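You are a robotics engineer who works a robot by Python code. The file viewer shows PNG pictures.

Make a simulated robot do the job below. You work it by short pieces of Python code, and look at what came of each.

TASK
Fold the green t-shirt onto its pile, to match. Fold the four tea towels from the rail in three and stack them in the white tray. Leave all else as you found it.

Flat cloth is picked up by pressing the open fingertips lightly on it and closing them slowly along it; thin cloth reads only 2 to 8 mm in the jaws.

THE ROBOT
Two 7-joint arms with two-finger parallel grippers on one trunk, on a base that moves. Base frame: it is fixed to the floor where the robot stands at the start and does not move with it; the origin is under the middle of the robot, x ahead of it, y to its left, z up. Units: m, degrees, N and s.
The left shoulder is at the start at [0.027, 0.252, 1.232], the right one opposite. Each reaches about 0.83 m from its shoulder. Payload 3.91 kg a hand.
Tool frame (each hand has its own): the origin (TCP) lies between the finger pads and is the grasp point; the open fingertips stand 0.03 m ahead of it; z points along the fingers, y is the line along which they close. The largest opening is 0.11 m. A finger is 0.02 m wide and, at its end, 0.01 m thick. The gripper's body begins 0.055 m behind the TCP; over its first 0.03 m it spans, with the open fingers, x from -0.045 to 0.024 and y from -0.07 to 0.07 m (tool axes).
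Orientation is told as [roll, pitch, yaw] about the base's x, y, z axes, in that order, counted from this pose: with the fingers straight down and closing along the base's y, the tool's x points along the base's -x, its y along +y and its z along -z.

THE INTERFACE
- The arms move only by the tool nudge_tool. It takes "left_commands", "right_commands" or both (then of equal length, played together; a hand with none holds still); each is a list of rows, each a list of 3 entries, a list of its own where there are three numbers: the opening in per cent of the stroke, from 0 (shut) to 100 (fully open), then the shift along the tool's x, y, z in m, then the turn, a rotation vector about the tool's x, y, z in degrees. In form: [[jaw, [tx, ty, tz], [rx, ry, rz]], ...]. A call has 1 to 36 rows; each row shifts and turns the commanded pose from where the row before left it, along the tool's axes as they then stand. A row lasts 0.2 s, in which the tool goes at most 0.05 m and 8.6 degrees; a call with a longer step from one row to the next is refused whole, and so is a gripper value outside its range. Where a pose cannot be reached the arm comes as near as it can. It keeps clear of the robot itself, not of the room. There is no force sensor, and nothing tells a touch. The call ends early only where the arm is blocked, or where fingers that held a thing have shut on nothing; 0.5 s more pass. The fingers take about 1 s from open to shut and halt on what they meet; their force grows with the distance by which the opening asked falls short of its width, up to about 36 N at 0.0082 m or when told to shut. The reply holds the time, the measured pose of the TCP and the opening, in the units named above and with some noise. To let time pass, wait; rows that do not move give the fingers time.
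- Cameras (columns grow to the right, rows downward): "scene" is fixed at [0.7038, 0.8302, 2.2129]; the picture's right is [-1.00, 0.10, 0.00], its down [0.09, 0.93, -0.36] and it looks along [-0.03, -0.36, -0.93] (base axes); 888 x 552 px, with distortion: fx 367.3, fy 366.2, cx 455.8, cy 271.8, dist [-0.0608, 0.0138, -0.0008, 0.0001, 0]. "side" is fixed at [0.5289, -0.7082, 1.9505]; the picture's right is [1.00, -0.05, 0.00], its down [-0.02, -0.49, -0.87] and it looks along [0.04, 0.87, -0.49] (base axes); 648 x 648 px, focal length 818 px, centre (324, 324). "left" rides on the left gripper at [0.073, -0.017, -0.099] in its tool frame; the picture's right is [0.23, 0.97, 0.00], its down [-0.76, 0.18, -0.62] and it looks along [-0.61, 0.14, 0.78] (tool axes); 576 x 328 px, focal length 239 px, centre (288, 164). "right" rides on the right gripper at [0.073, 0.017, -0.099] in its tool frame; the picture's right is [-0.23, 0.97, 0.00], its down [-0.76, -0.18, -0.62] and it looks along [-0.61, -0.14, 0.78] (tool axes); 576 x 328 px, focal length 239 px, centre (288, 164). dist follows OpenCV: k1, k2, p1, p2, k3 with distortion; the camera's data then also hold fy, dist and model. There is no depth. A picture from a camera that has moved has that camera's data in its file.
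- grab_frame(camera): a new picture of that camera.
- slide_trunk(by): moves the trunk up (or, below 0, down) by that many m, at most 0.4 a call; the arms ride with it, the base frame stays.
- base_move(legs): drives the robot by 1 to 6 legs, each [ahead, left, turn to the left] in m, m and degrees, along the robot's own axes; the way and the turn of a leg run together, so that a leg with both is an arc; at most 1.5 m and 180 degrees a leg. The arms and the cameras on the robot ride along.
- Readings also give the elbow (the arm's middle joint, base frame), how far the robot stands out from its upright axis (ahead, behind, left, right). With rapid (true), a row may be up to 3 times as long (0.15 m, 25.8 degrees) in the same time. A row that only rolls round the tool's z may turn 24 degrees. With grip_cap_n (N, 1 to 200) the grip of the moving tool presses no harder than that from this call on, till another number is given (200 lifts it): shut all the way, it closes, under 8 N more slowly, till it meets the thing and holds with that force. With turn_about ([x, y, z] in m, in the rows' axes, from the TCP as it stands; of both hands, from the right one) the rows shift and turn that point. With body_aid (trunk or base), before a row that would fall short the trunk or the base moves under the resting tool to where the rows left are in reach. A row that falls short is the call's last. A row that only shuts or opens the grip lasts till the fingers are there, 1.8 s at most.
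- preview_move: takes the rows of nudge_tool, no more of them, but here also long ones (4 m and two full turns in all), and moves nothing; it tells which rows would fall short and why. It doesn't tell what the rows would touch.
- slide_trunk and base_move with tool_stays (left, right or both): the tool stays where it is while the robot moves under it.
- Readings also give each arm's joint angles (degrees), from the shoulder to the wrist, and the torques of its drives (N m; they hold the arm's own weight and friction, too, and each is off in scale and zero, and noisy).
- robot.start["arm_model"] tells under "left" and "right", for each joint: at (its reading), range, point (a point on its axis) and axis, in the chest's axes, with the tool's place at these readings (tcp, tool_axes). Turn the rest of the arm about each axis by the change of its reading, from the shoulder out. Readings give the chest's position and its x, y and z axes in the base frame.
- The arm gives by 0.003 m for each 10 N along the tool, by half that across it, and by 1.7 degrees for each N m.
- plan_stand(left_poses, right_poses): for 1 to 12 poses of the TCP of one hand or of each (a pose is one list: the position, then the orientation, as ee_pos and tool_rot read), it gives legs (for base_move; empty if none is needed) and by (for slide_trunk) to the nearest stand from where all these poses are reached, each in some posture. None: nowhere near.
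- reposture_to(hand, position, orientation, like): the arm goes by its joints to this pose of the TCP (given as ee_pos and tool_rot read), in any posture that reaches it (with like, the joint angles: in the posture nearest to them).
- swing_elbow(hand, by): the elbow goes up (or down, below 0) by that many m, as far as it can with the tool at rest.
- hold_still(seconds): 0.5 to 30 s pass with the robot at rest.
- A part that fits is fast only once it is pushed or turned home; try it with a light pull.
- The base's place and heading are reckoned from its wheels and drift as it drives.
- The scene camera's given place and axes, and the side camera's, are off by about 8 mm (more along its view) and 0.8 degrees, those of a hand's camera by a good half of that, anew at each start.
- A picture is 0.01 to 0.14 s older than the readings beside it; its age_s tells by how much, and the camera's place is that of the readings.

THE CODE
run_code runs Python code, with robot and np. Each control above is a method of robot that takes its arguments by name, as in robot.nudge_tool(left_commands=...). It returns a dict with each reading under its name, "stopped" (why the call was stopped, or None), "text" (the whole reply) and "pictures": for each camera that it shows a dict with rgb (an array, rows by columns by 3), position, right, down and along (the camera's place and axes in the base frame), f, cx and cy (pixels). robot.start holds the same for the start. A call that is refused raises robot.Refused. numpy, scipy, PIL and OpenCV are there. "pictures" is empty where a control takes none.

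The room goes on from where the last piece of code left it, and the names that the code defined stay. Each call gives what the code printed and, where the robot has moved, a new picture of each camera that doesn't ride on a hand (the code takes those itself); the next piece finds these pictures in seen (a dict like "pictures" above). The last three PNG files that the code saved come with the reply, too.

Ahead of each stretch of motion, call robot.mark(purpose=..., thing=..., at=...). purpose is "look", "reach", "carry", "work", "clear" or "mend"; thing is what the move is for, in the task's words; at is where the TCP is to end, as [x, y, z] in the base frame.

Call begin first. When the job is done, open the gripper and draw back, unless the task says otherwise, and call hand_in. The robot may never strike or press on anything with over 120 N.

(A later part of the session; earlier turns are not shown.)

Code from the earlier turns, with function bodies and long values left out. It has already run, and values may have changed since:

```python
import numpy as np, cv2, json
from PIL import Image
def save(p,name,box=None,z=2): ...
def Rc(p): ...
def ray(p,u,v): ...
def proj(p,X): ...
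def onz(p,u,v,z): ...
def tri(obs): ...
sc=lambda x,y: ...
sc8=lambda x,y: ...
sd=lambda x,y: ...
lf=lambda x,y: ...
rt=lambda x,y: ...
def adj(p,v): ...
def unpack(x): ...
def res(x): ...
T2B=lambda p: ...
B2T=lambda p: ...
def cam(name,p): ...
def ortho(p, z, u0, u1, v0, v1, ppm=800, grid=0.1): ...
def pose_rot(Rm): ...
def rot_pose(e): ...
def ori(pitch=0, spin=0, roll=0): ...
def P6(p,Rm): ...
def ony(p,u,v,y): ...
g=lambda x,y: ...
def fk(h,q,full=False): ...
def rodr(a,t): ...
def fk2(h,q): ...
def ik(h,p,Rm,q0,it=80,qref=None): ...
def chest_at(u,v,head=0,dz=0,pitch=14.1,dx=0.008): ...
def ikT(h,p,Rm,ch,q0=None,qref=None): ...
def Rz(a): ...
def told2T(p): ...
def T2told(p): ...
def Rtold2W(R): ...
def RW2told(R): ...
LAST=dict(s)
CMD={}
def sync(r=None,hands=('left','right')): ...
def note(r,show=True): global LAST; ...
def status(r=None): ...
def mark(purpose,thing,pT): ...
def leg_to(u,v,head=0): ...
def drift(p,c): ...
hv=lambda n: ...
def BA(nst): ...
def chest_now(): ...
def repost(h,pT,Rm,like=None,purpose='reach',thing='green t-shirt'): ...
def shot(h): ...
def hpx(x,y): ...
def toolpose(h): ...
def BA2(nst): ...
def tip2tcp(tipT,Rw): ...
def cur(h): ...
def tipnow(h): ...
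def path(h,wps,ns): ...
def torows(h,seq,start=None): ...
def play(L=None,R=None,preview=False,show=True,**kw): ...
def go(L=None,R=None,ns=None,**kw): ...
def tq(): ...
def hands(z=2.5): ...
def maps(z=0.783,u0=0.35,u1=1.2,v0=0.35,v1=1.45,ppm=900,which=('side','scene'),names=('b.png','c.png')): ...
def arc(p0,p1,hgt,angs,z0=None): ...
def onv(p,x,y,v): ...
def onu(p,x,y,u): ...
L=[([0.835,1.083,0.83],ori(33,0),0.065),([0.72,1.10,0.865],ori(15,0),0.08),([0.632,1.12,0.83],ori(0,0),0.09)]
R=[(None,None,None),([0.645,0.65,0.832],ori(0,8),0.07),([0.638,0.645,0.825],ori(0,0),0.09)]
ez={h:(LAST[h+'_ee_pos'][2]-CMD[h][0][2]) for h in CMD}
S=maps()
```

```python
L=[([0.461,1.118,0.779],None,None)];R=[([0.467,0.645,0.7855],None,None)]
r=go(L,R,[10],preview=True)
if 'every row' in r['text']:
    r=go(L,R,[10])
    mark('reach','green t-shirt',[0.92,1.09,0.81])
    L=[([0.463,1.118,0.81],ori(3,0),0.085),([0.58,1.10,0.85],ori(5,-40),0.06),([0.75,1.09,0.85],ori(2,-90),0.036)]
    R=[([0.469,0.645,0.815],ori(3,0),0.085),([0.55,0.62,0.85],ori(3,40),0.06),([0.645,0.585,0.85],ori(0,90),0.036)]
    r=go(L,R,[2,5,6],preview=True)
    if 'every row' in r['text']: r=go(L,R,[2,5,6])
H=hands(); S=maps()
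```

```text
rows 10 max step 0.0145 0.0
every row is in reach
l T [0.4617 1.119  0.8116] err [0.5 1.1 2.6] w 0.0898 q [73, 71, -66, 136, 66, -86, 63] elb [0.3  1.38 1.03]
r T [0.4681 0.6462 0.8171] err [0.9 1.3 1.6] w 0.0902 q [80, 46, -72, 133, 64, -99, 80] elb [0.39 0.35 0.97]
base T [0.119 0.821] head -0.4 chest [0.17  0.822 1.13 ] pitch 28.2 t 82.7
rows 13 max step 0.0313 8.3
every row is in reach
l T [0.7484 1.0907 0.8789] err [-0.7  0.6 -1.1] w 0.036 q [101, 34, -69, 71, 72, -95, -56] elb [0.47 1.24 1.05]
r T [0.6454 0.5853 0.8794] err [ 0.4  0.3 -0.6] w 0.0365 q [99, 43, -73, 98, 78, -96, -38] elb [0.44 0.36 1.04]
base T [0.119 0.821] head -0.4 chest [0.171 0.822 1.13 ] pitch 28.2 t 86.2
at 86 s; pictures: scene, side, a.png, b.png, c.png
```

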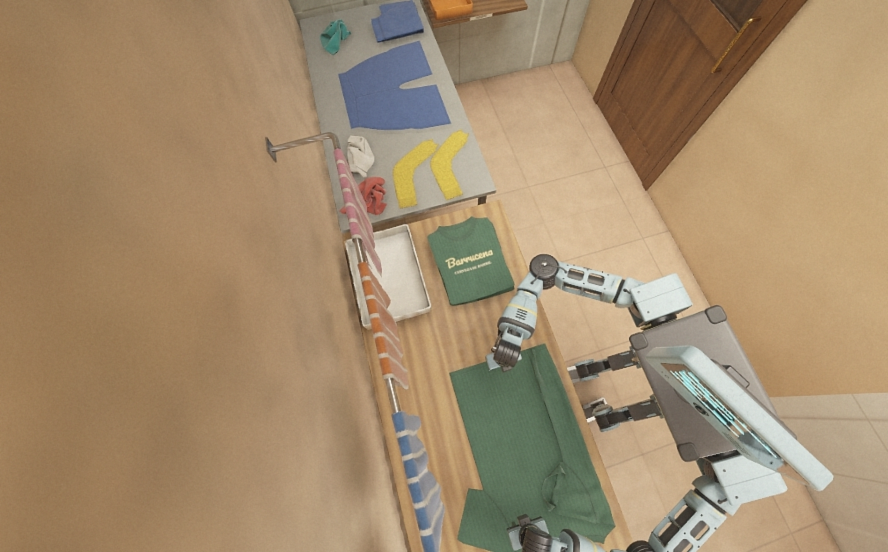

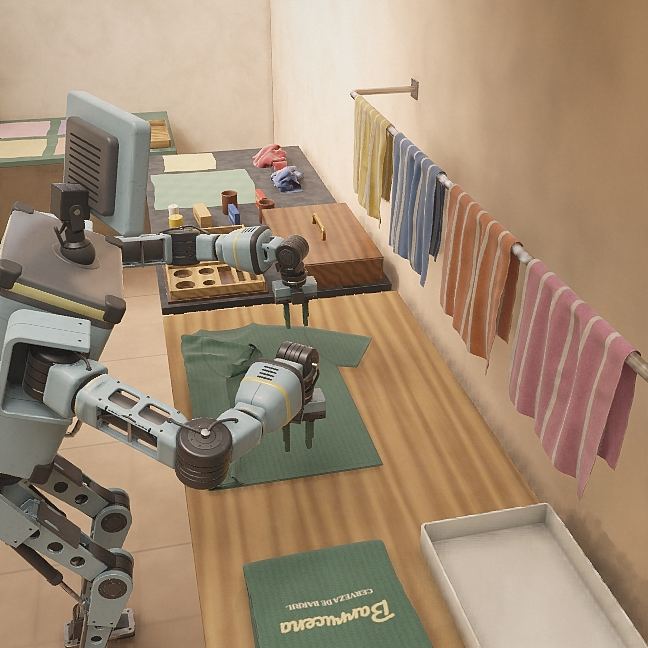

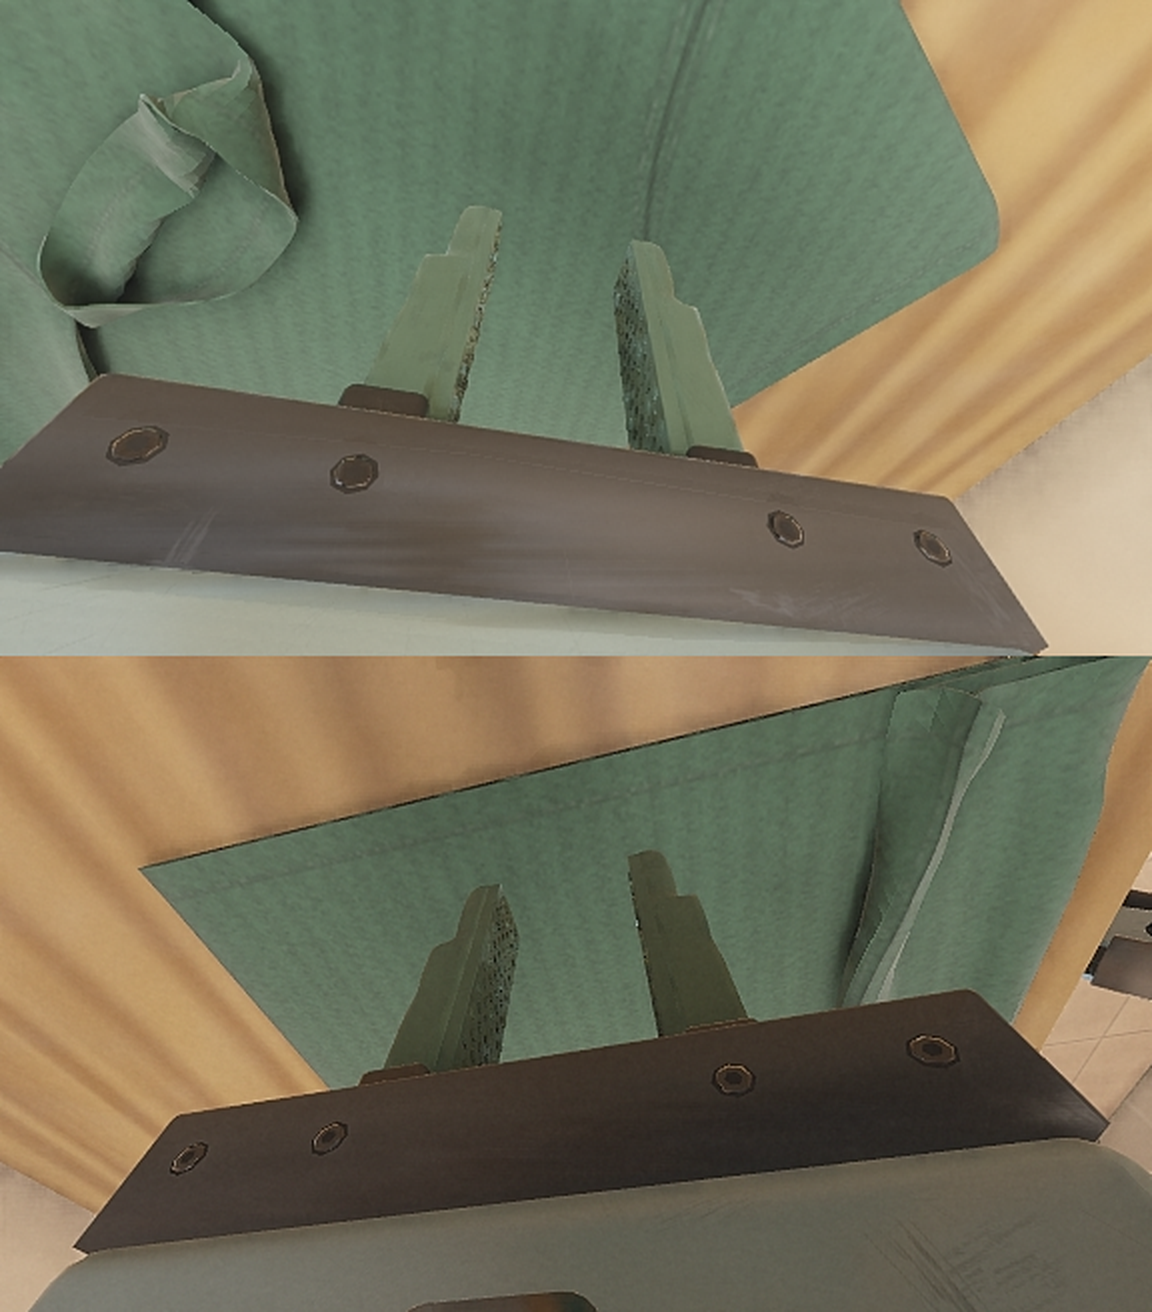

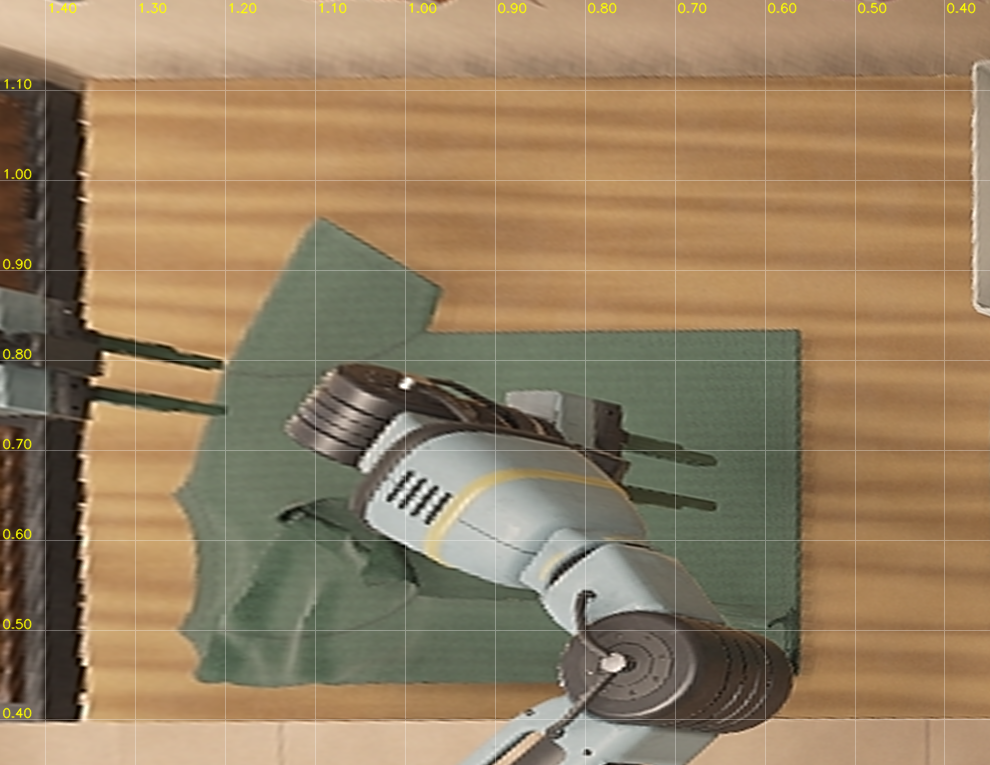

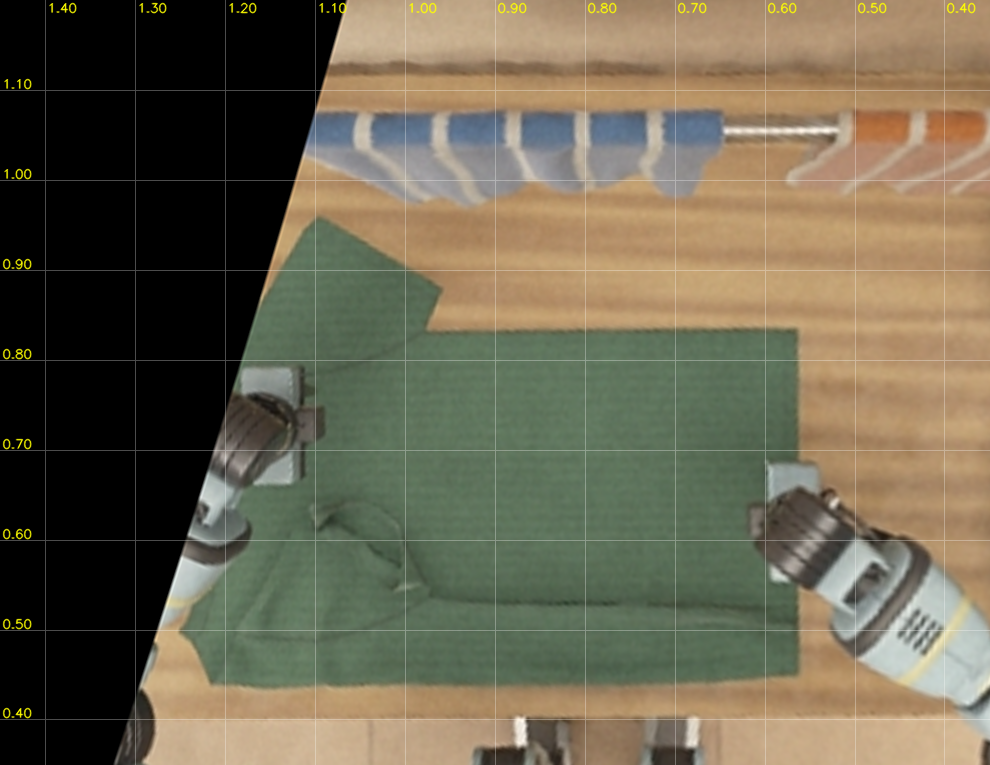

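```python
r=robot.base_move(legs=[[0.16,0,0]]); note(r,False); sync(r); status(r)
H=hands()
Image.fromarray(ortho(H['left'],0.781,0.8,1.05,0.92,1.2,2500,0.05)).save('b.png')
Image.fromarray(ortho(H['right'],0.788,0.7,0.95,0.5,0.75,2500,0.05)).save('c.png')
```

```text
l T [0.9089 1.0901 0.8794] err [0. 0. 0.] w 0.036 q [101, 34, -69, 72, 72, -94, -56] elb [0.63 1.24 1.05]
r T [0.8066 0.585  0.879 ] err [0. 0. 0.] w 0.0365 q [99, 44, -73, 99, 78, -96, -38] elb [0.6  0.36 1.04]
base T [0.282 0.823] head -0.1 chest [0.332 0.822 1.13 ] pitch 28.2 t 88.0
at 88 s; pictures: scene, side, a.png, b.png, c.png
```

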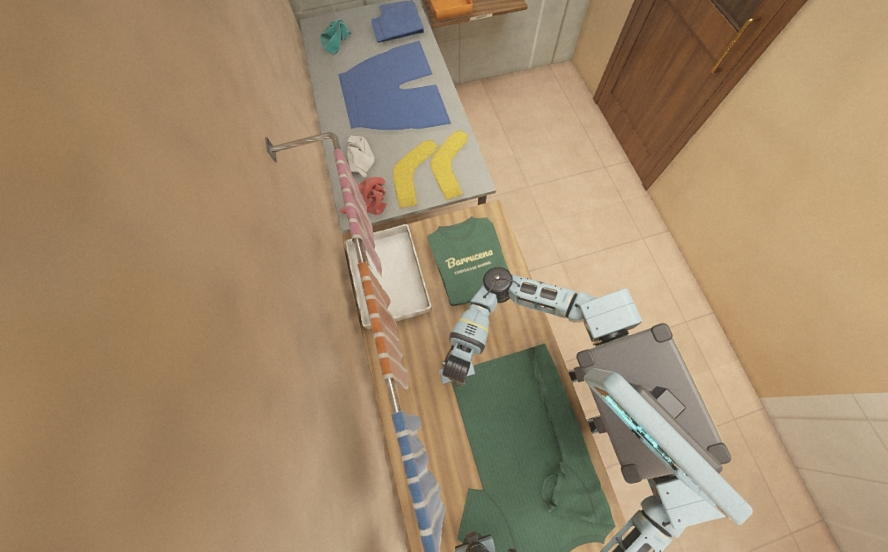

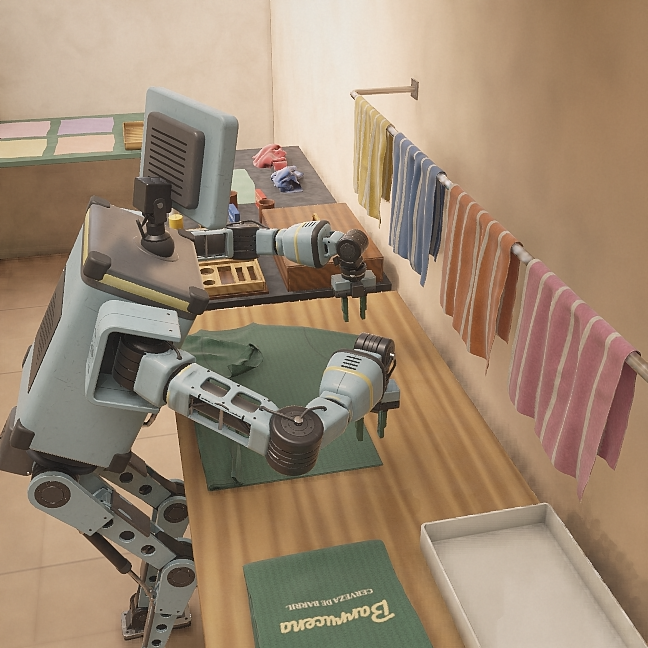

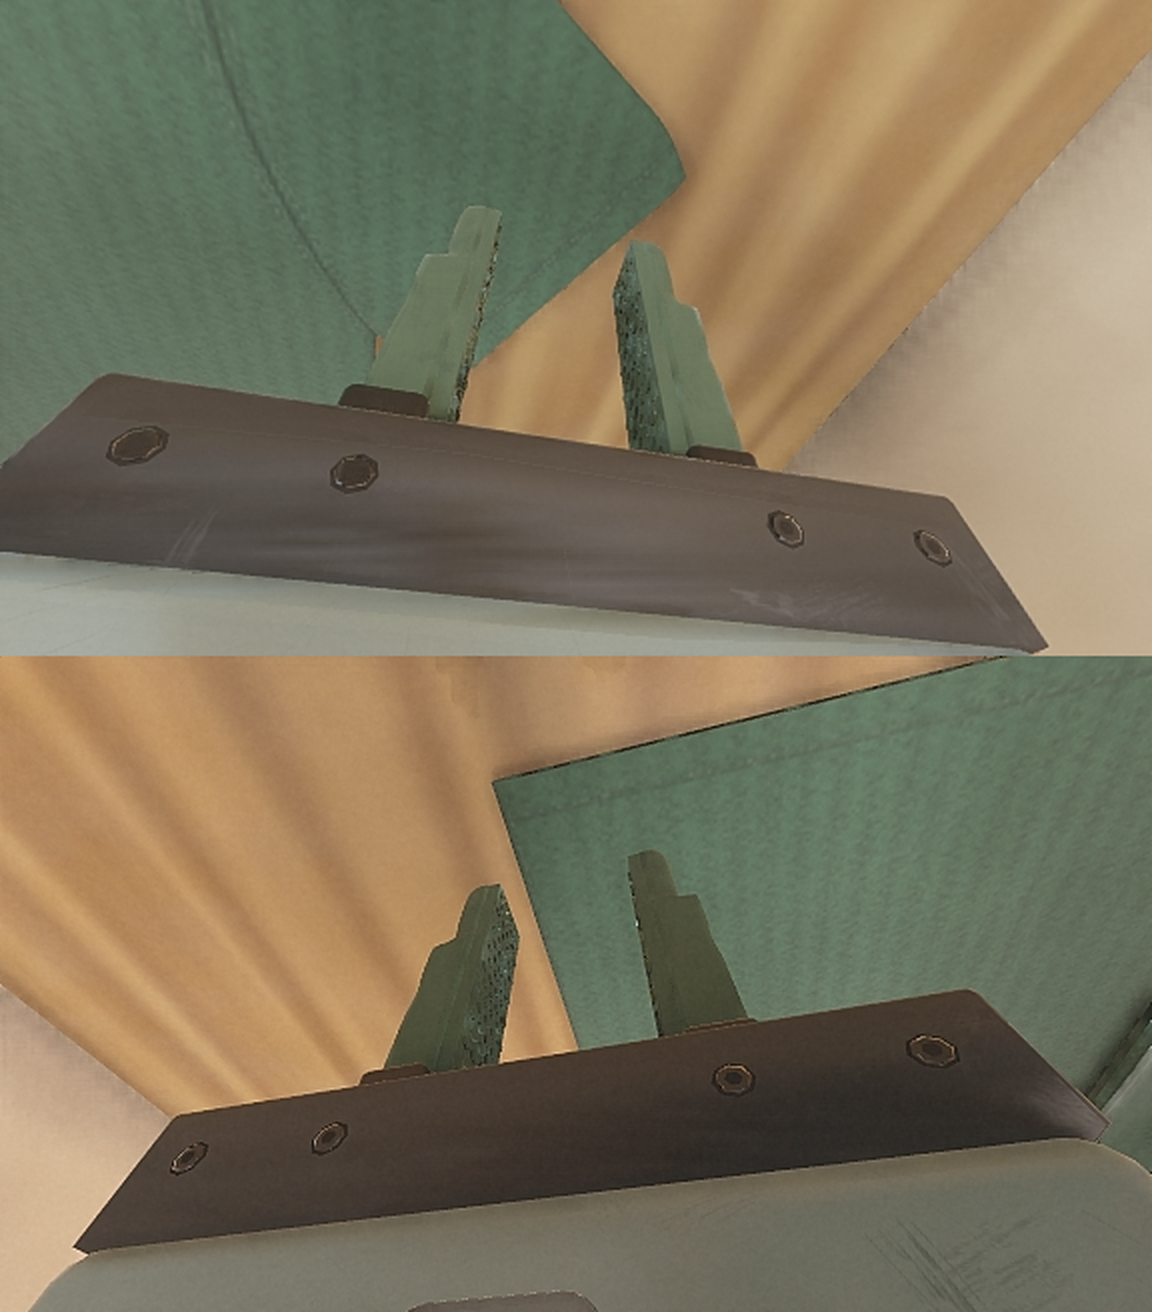

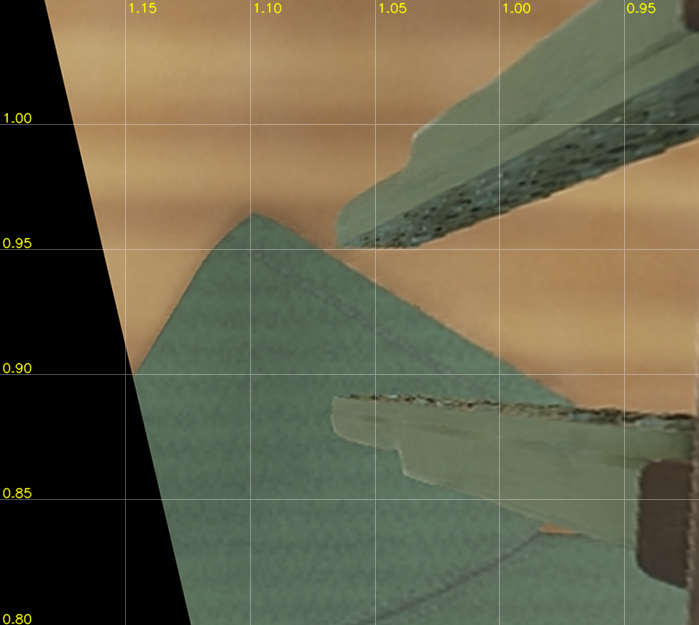

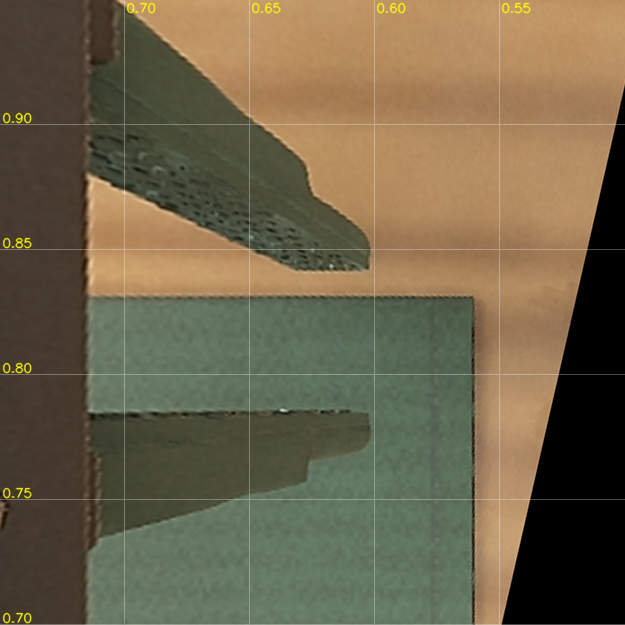

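```python
def press(pL,pR,RL=None,RR=None,w=None,n=3,dz=0.012):
    L=[([pL[0],pL[1],pL[2]+dz],RL,w),(pL,None,None)] if pL is not None else None
    R=[([pR[0],pR[1],pR[2]+dz],RR,w),(pR,None,None)] if pR is not None else None
    r=go(L,R,[n,2])
    ez={h:round((LAST[h+'_ee_pos'][2]-CMD[h][0][2])*1000,1) for h in CMD}; print('press mm',ez); return ez
def shut(dL,dR,n=7):
    L=[(cur('left')[0]+dL,None,0.0),(None,None,0.0)] if dL is not None else None
    R=[(cur('right')[0]+dR,None,0.0),(None,None,0.0)] if dR is not None else None
    return go(L,R,[n,2])
ez=press([0.933,1.096,0.7765],[0.804,0.582,0.783],ori(0,-90),ori(0,90),0.036)
if 1.0<min(ez.values()) and max(ez.values())<4.5:
    r=shut([-0.016,0,0],[-0.016,0,0])
H=hands()
```

```text
l T [0.9334 1.096  0.8081] err [0.4 0.1 1.6] w 0.036 q [98, 27, -70, 55, 69, -88, -65] elb [0.64 1.2  1.02]
r T [0.8035 0.5818 0.815 ] err [-0.4 -0.3  2. ] w 0.0362 q [93, 43, -75, 96, 72, -89, -40] elb [0.59 0.36 1.02]
base T [0.283 0.823] head -0.1 chest [0.331 0.822 1.13 ] pitch 28.1 t 89.3
press mm {'left': np.float64(1.6), 'right': np.float64(2.0)}
l T [0.917  1.096  0.8081] err [0.  0.  1.6] w 0.0036 q [96, 31, -70, 62, 69, -88, -61] elb [0.63 1.22 1.02]
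r T [0.7883 0.582  0.8151] err [0.3 0.1 2.1] w 0.0038 q [92, 45, -75, 100, 72, -90, -38] elb [0.58 0.35 1.02]
base T [0.283 0.823] head -0.1 chest [0.331 0.822 1.13 ] pitch 28.2 t 91.4
at 91 s; pictures: scene, side, a.png
```

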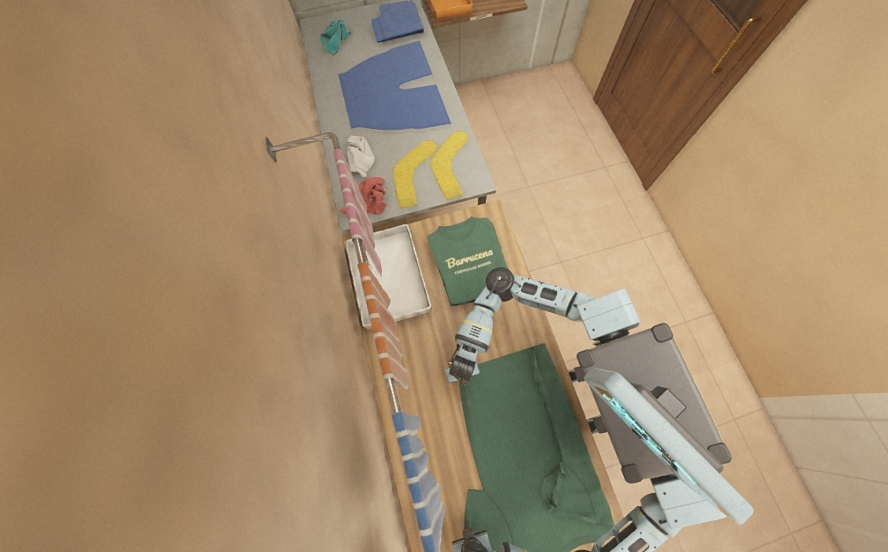

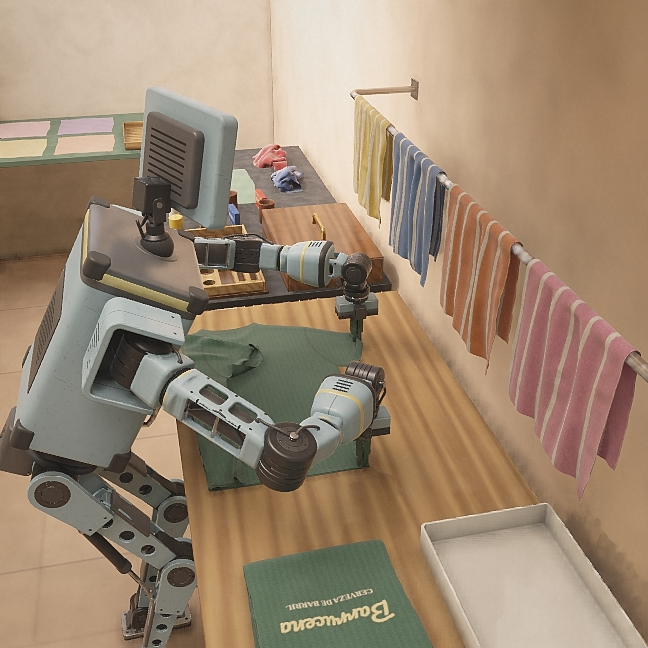

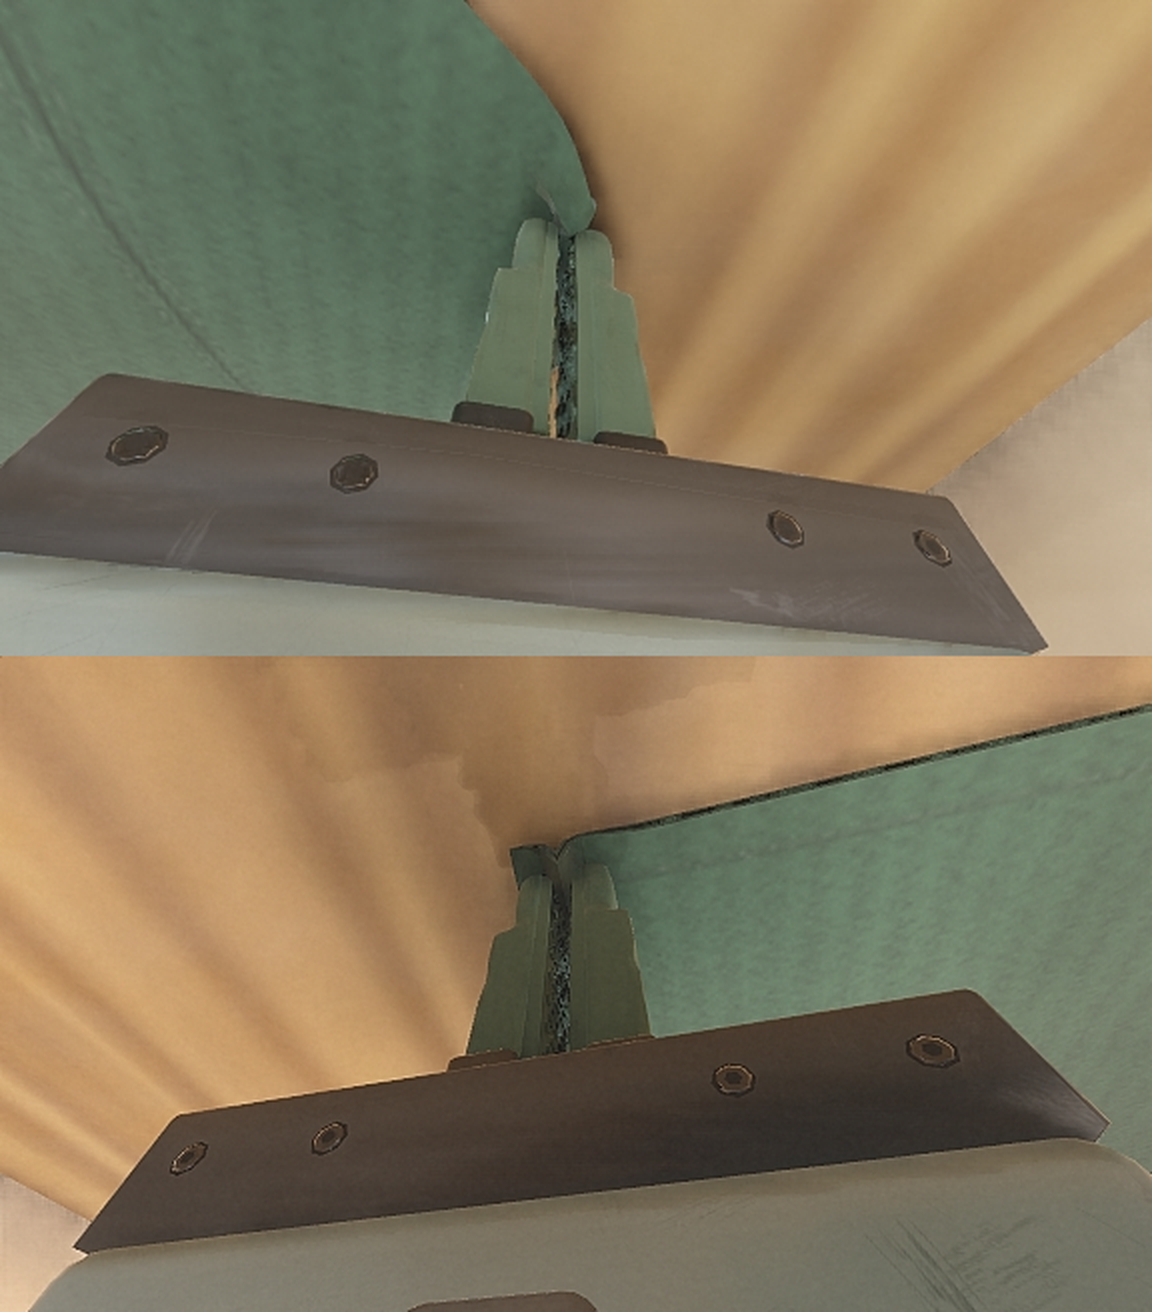

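```python
angs=np.linspace(0,180,19)[1:]
pl=arc([0.917,1.096,0.779],[0.540,1.094,0.812],0.150,angs); pr=arc([0.788,0.582,0.785],[0.668,0.582,0.80],0.044,angs)
SL=[(p,ori(a,-90),0) for p,a in zip(pl,np.interp(angs,[0,90,180],[0,10,38]))]; SR=[(p,ori(a,90),0) for p,a in zip(pr,np.interp(angs,[0,90,180],[0,12,40]))]
r=play(SL[:9],SR[:9],preview=True)
if 'every row' in r['text']:
    mark('work','green t-shirt',[0.52,1.094,0.835])
    r=play(SL[:9],SR[:9])
    r=robot.base_move(legs=[[-0.19,0,0]],tool_stays='both'); note(r); sync(r)
    r=play(SL[9:],SR[9:],preview=True)
H=hands(); S=maps()
```

```text
rows 9 max step 0.0335 1.3
every row is in reach
l T [0.7218 1.0955 0.9754] err [-1.5  0.2  0.4] w 0.0034 q [99, 60, -60, 127, 81, -102, -28] elb [0.53 1.35 1.07]
r T [0.7208 0.5819 0.8661] err [-0.9 -0.3  0.3] w 0.0038 q [93, 56, -74, 127, 64, -89, -23] elb [0.54 0.31 1.04]
base T [0.283 0.823] head -0.1 chest [0.331 0.822 1.13 ] pitch 28.2 t 93.7
l T [0.7304 1.0913 0.9752] err [ 7.7 -2.4  0.2] w 0.0034 q [107, 38, -65, 79, 72, -98, -53] elb [0.45 1.25 1.08]
r T [0.7273 0.5785 0.866 ] err [ 6.1 -2.5  0.2] w 0.0038 q [100, 36, -73, 80, 66, -84, -48] elb [0.44 0.4  1.04]
base T [0.094 0.822] head -0.5 chest [0.148 0.822 1.131] pitch 28.1 t 98.1
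rows 9 max step 0.0416 3.1
every row is in reach
at 98 s; pictures: scene, side, a.png, b.png, c.png
```

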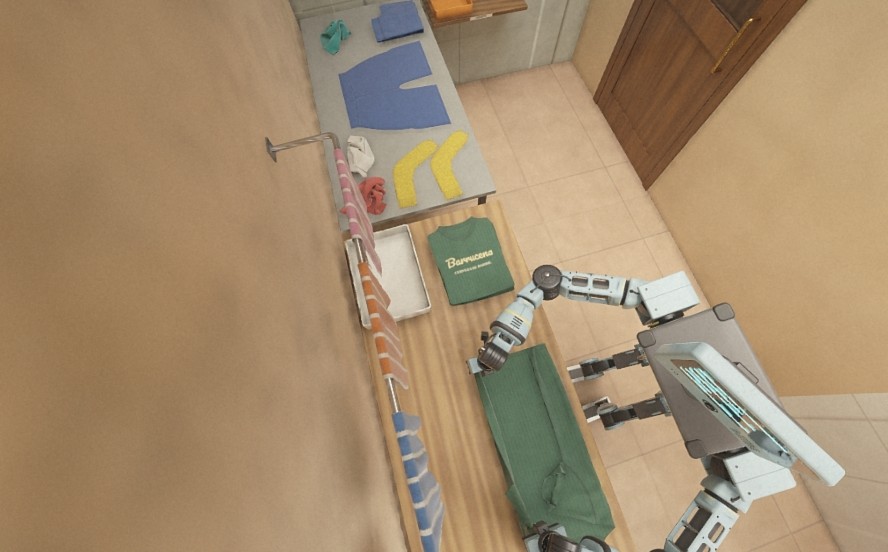

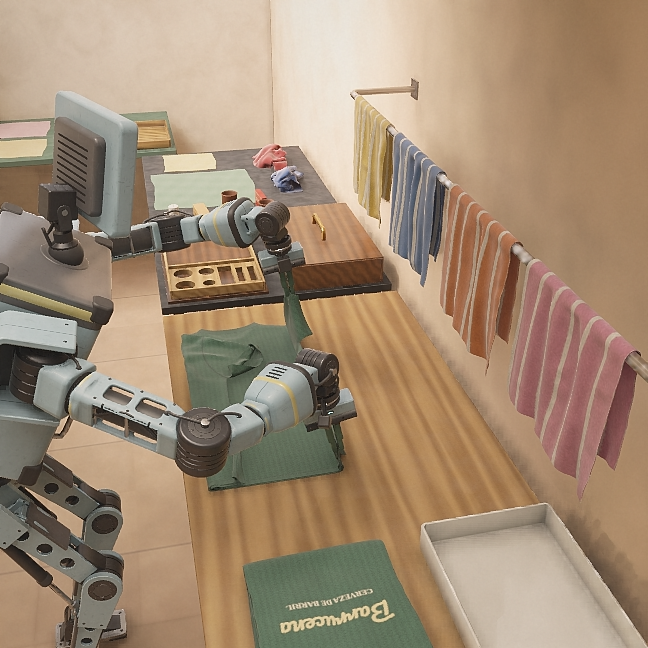

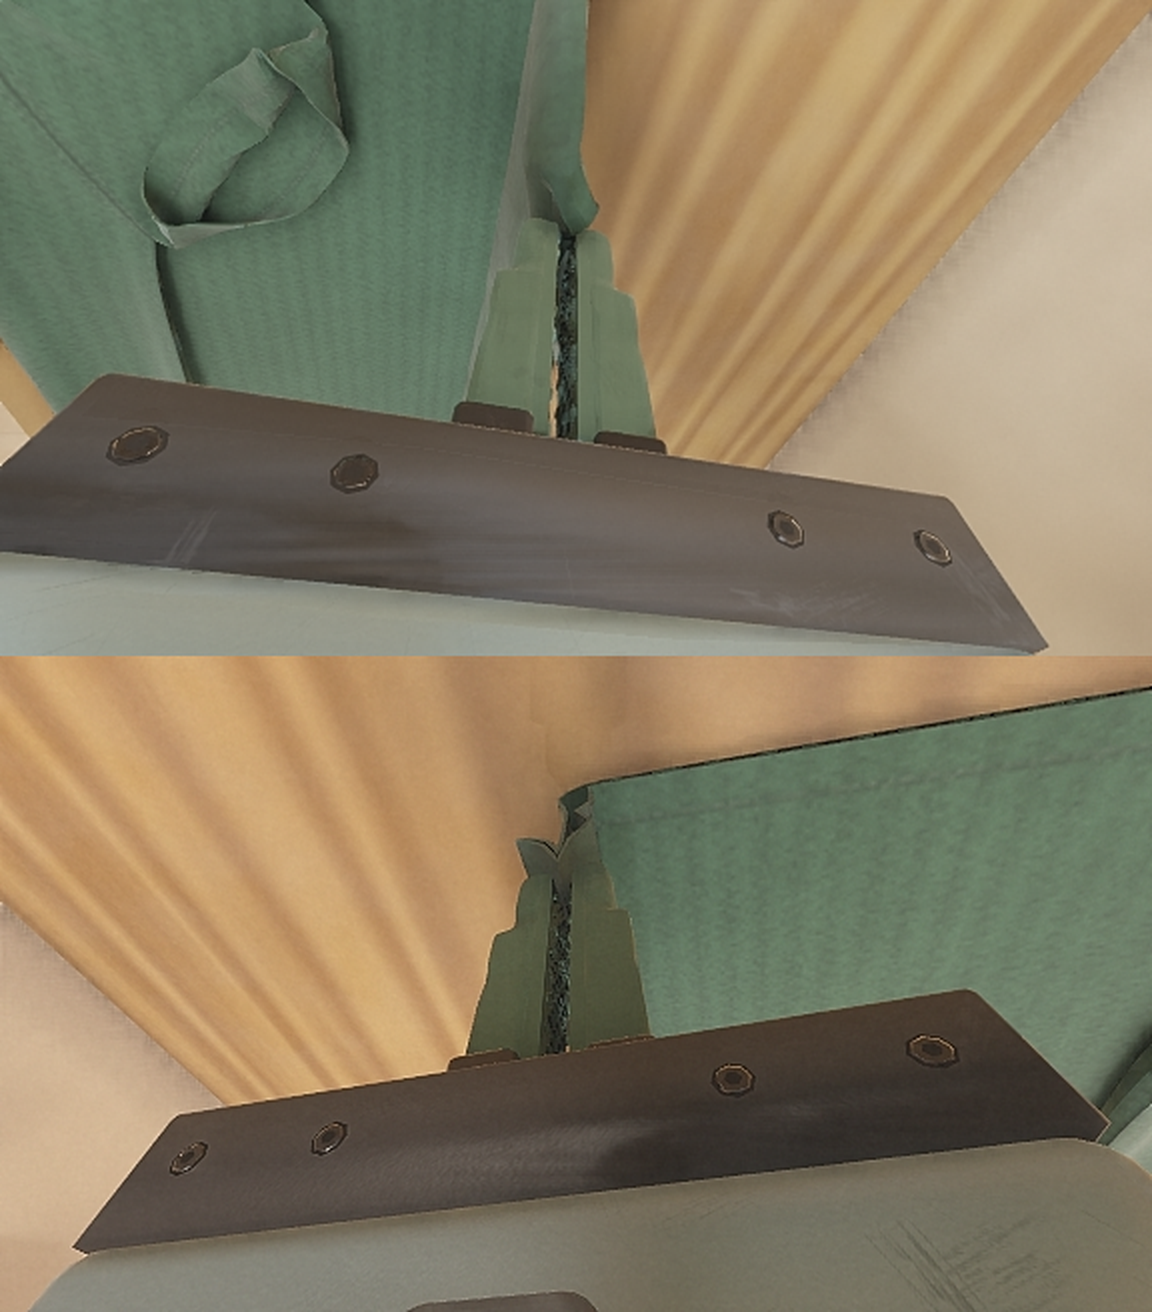

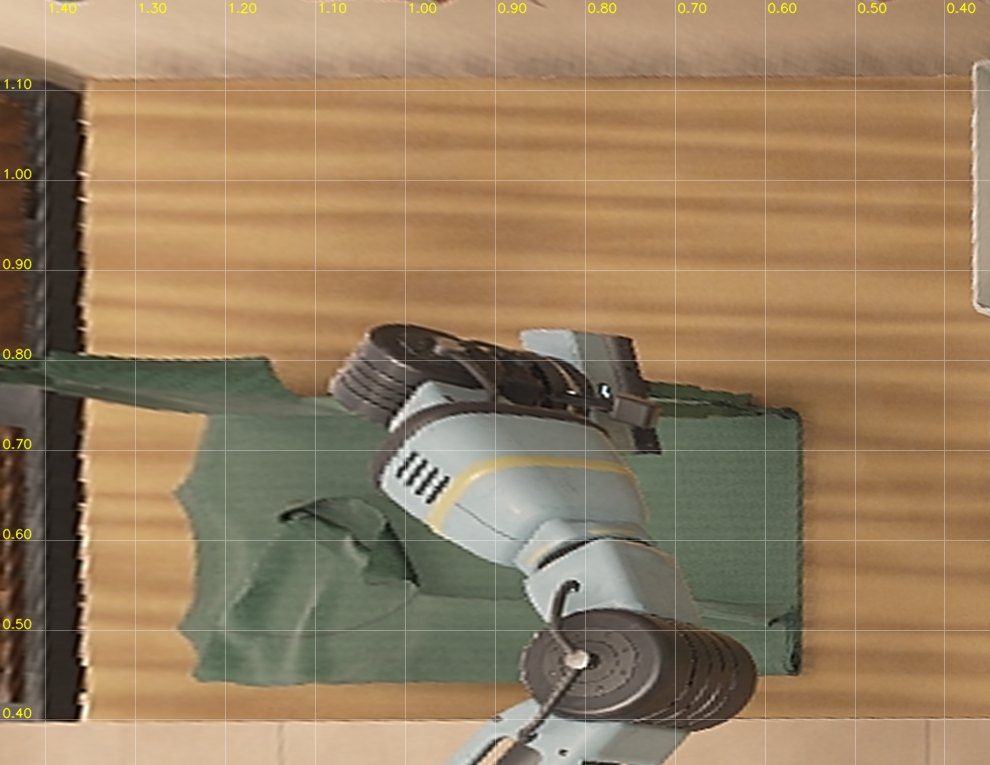

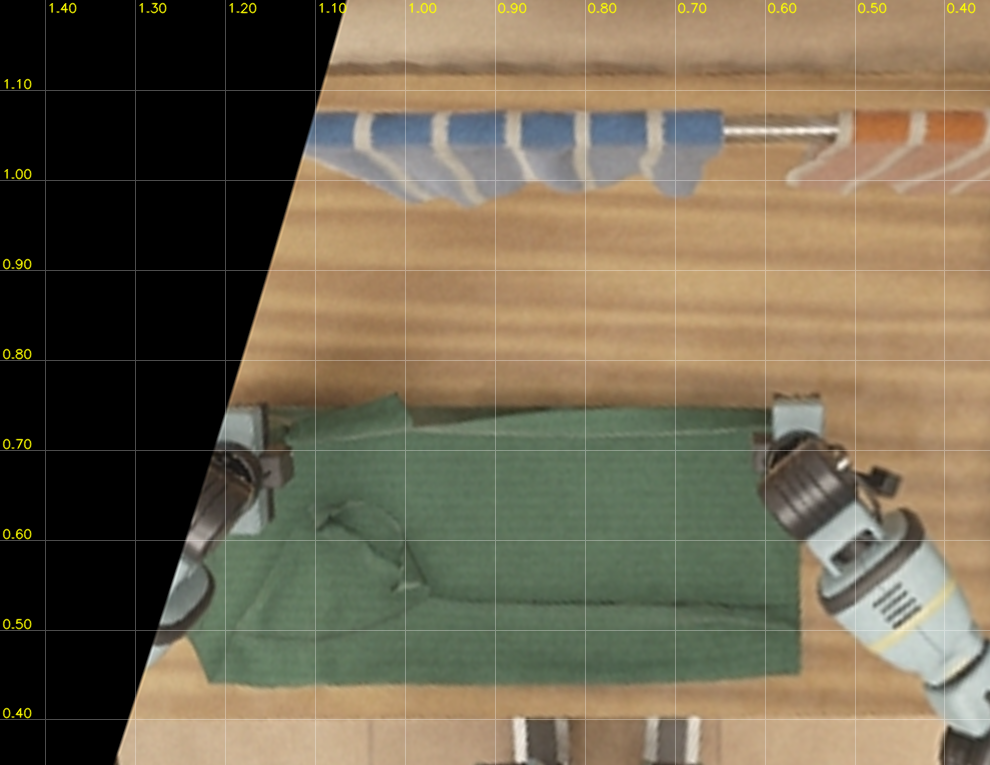

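```python
r=play(SL[9:],SR[9:])
H=hands(); S=maps()
```

```text
l T [0.5207 1.0938 0.8356] err [-0.7 -0.3 -0. ] w 0.0034 q [72, 69, -73, 141, 23, -74, -13] elb [0.28 1.37 1.02]
r T [0.6486 0.5825 0.8233] err [-0.2  0.4  0.3] w 0.0036 q [84, 51, -76, 115, 29, -70, -21] elb [0.36 0.33 1.  ]
base T [0.094 0.822] head -0.5 chest [0.148 0.822 1.131] pitch 28.0 t 100.7
at 101 s; pictures: scene, side, a.png, b.png, c.png
```

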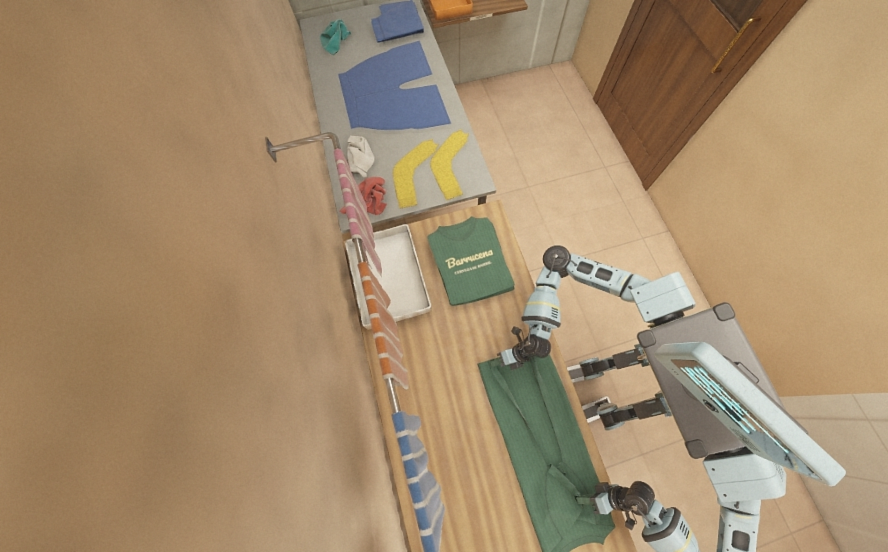

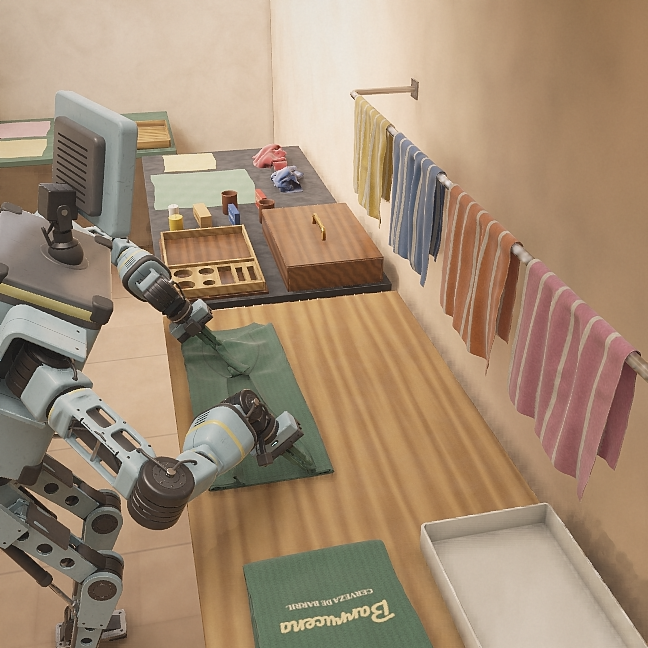

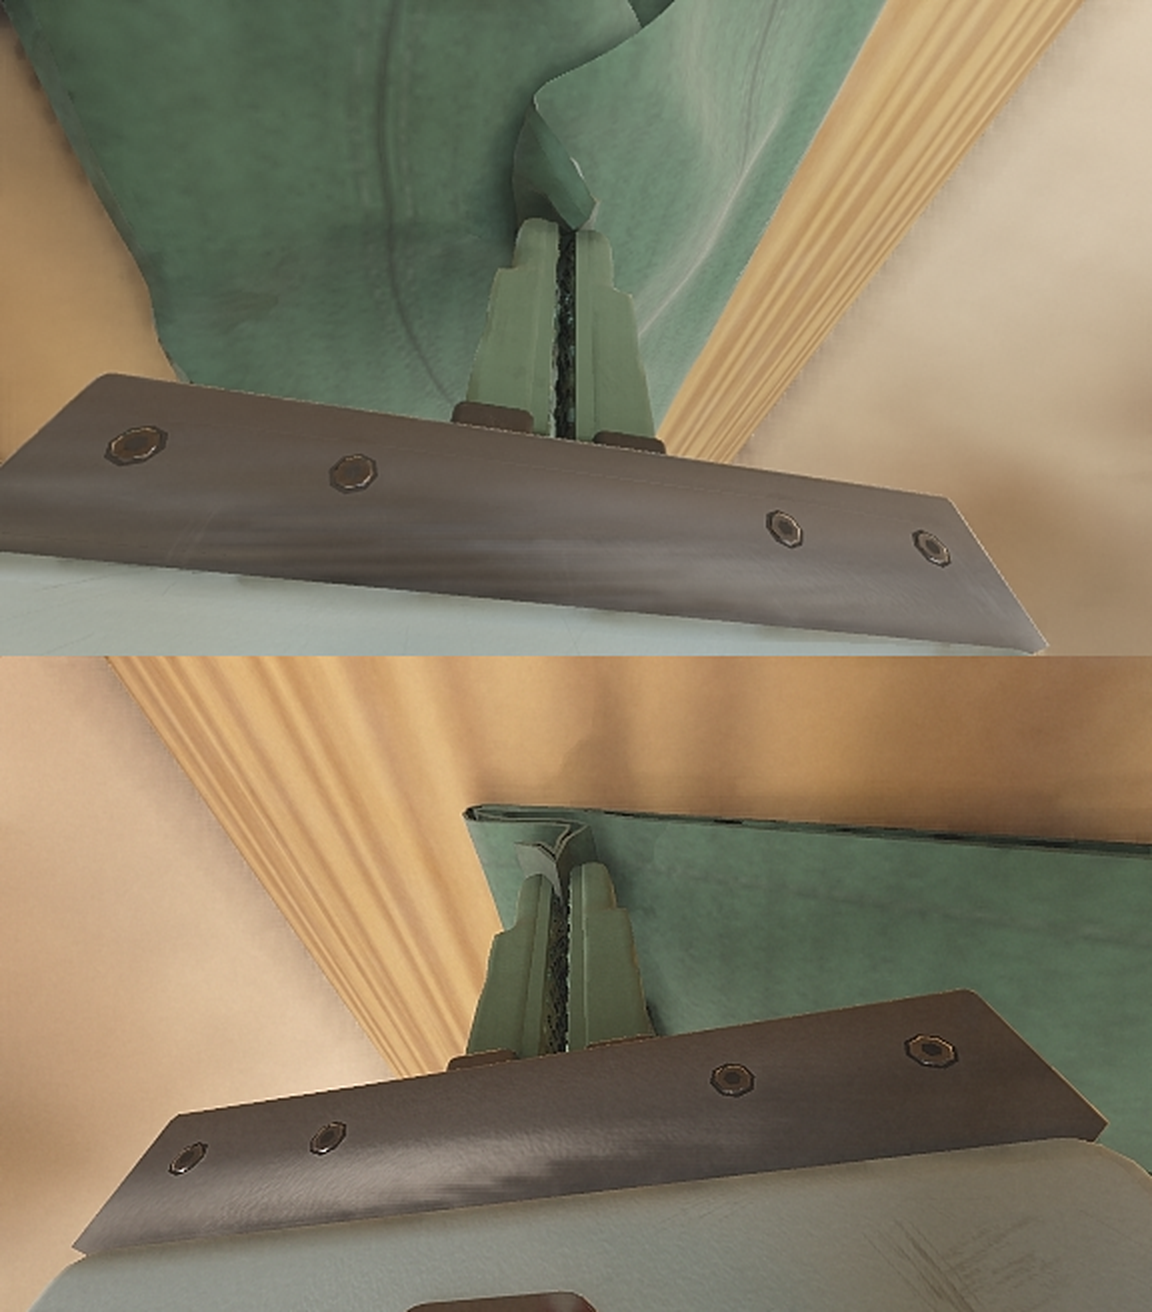

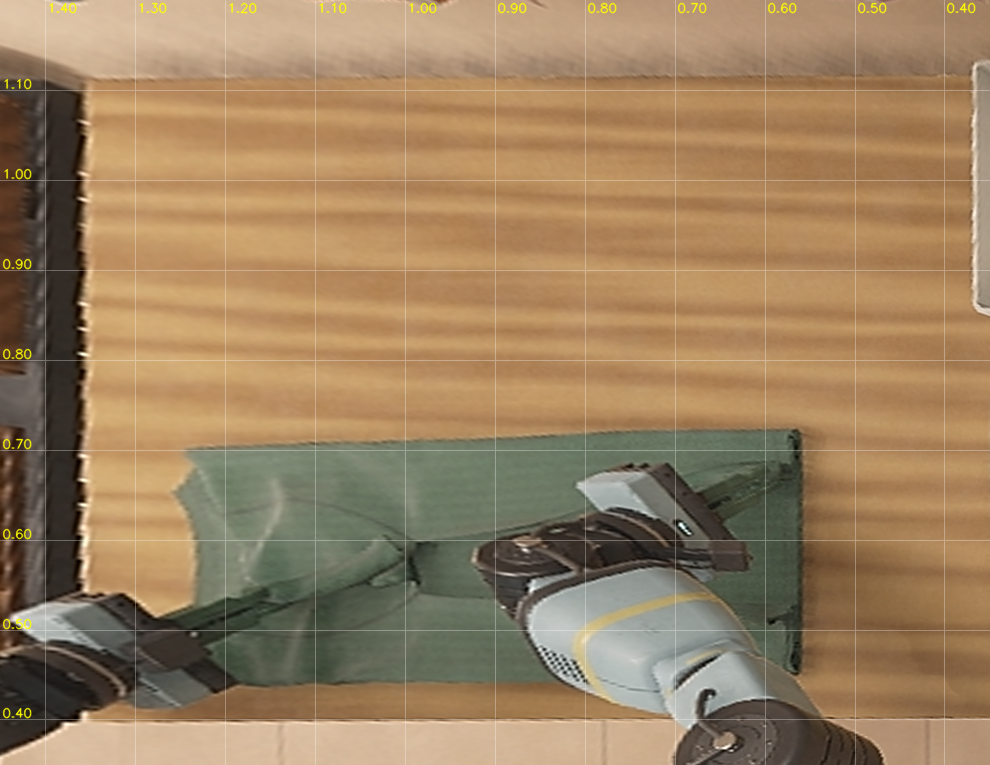

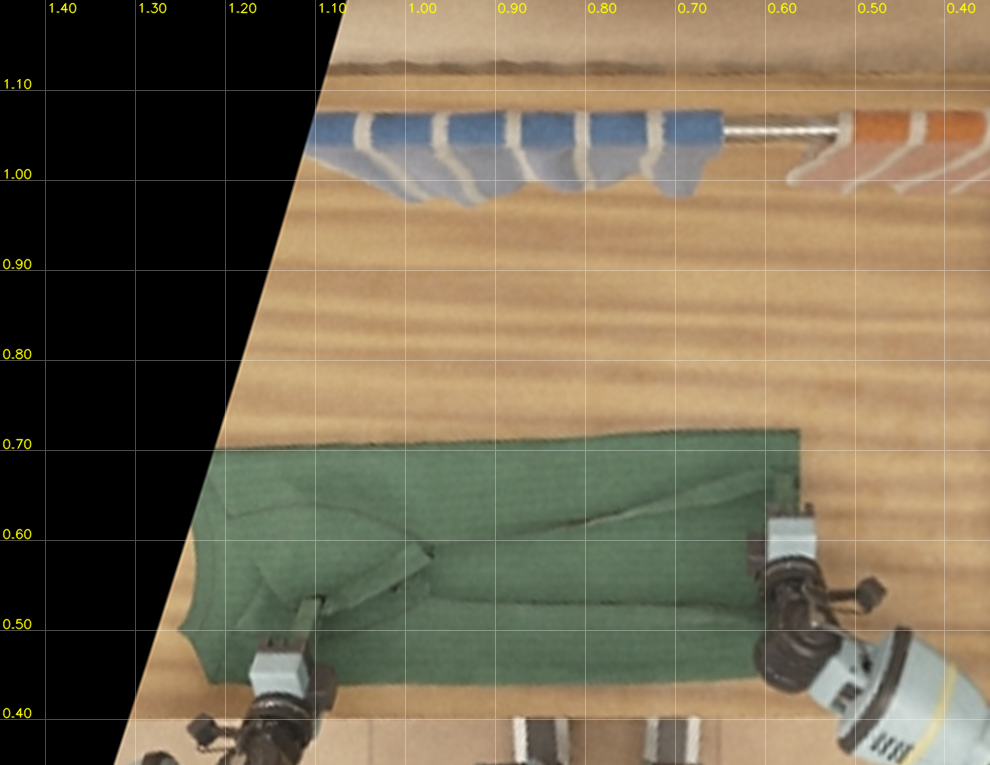

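```python
mark('clear','green t-shirt',[0.48,1.094,0.88])
L=[([0.538,1.094,0.806],ori(18,-90),0.0),([0.556,1.094,0.803],ori(2,-90),0.04),([0.485,1.094,0.802],ori(0,-90),0.035),([0.478,1.09,0.85],ori(0,-90),0.035)]
R=[([0.664,0.582,0.800],ori(18,90),0.0),([0.682,0.582,0.7955],ori(2,90),0.04),([0.605,0.582,0.7945],ori(0,90),0.035),([0.60,0.582,0.85],ori(0,90),0.035)]
ns=[3,4,6,2]
r=go(L,R,ns,preview=True)
if 'every row' in r['text']: r=go(L,R,ns)
H=hands(); S=maps(0.788,0.38,0.85,0.5,1.35,1400)
```

```text
rows 15 max step 0.0365 7.3
every row is in reach
l T [0.4777 1.0899 0.88  ] err [-0.3 -0.1  0. ] w 0.0341 q [87, 64, -66, 132, 78, -96, -24] elb [0.33 1.36 1.04]
r T [0.5995 0.5819 0.8802] err [-0.5 -0.2  0.2] w 0.0365 q [98, 46, -72, 104, 77, -96, -35] elb [0.4  0.35 1.04]
base T [0.094 0.822] head -0.5 chest [0.148 0.822 1.131] pitch 28.1 t 104.7
at 105 s; pictures: scene, side, a.png, b.png, c.png
```

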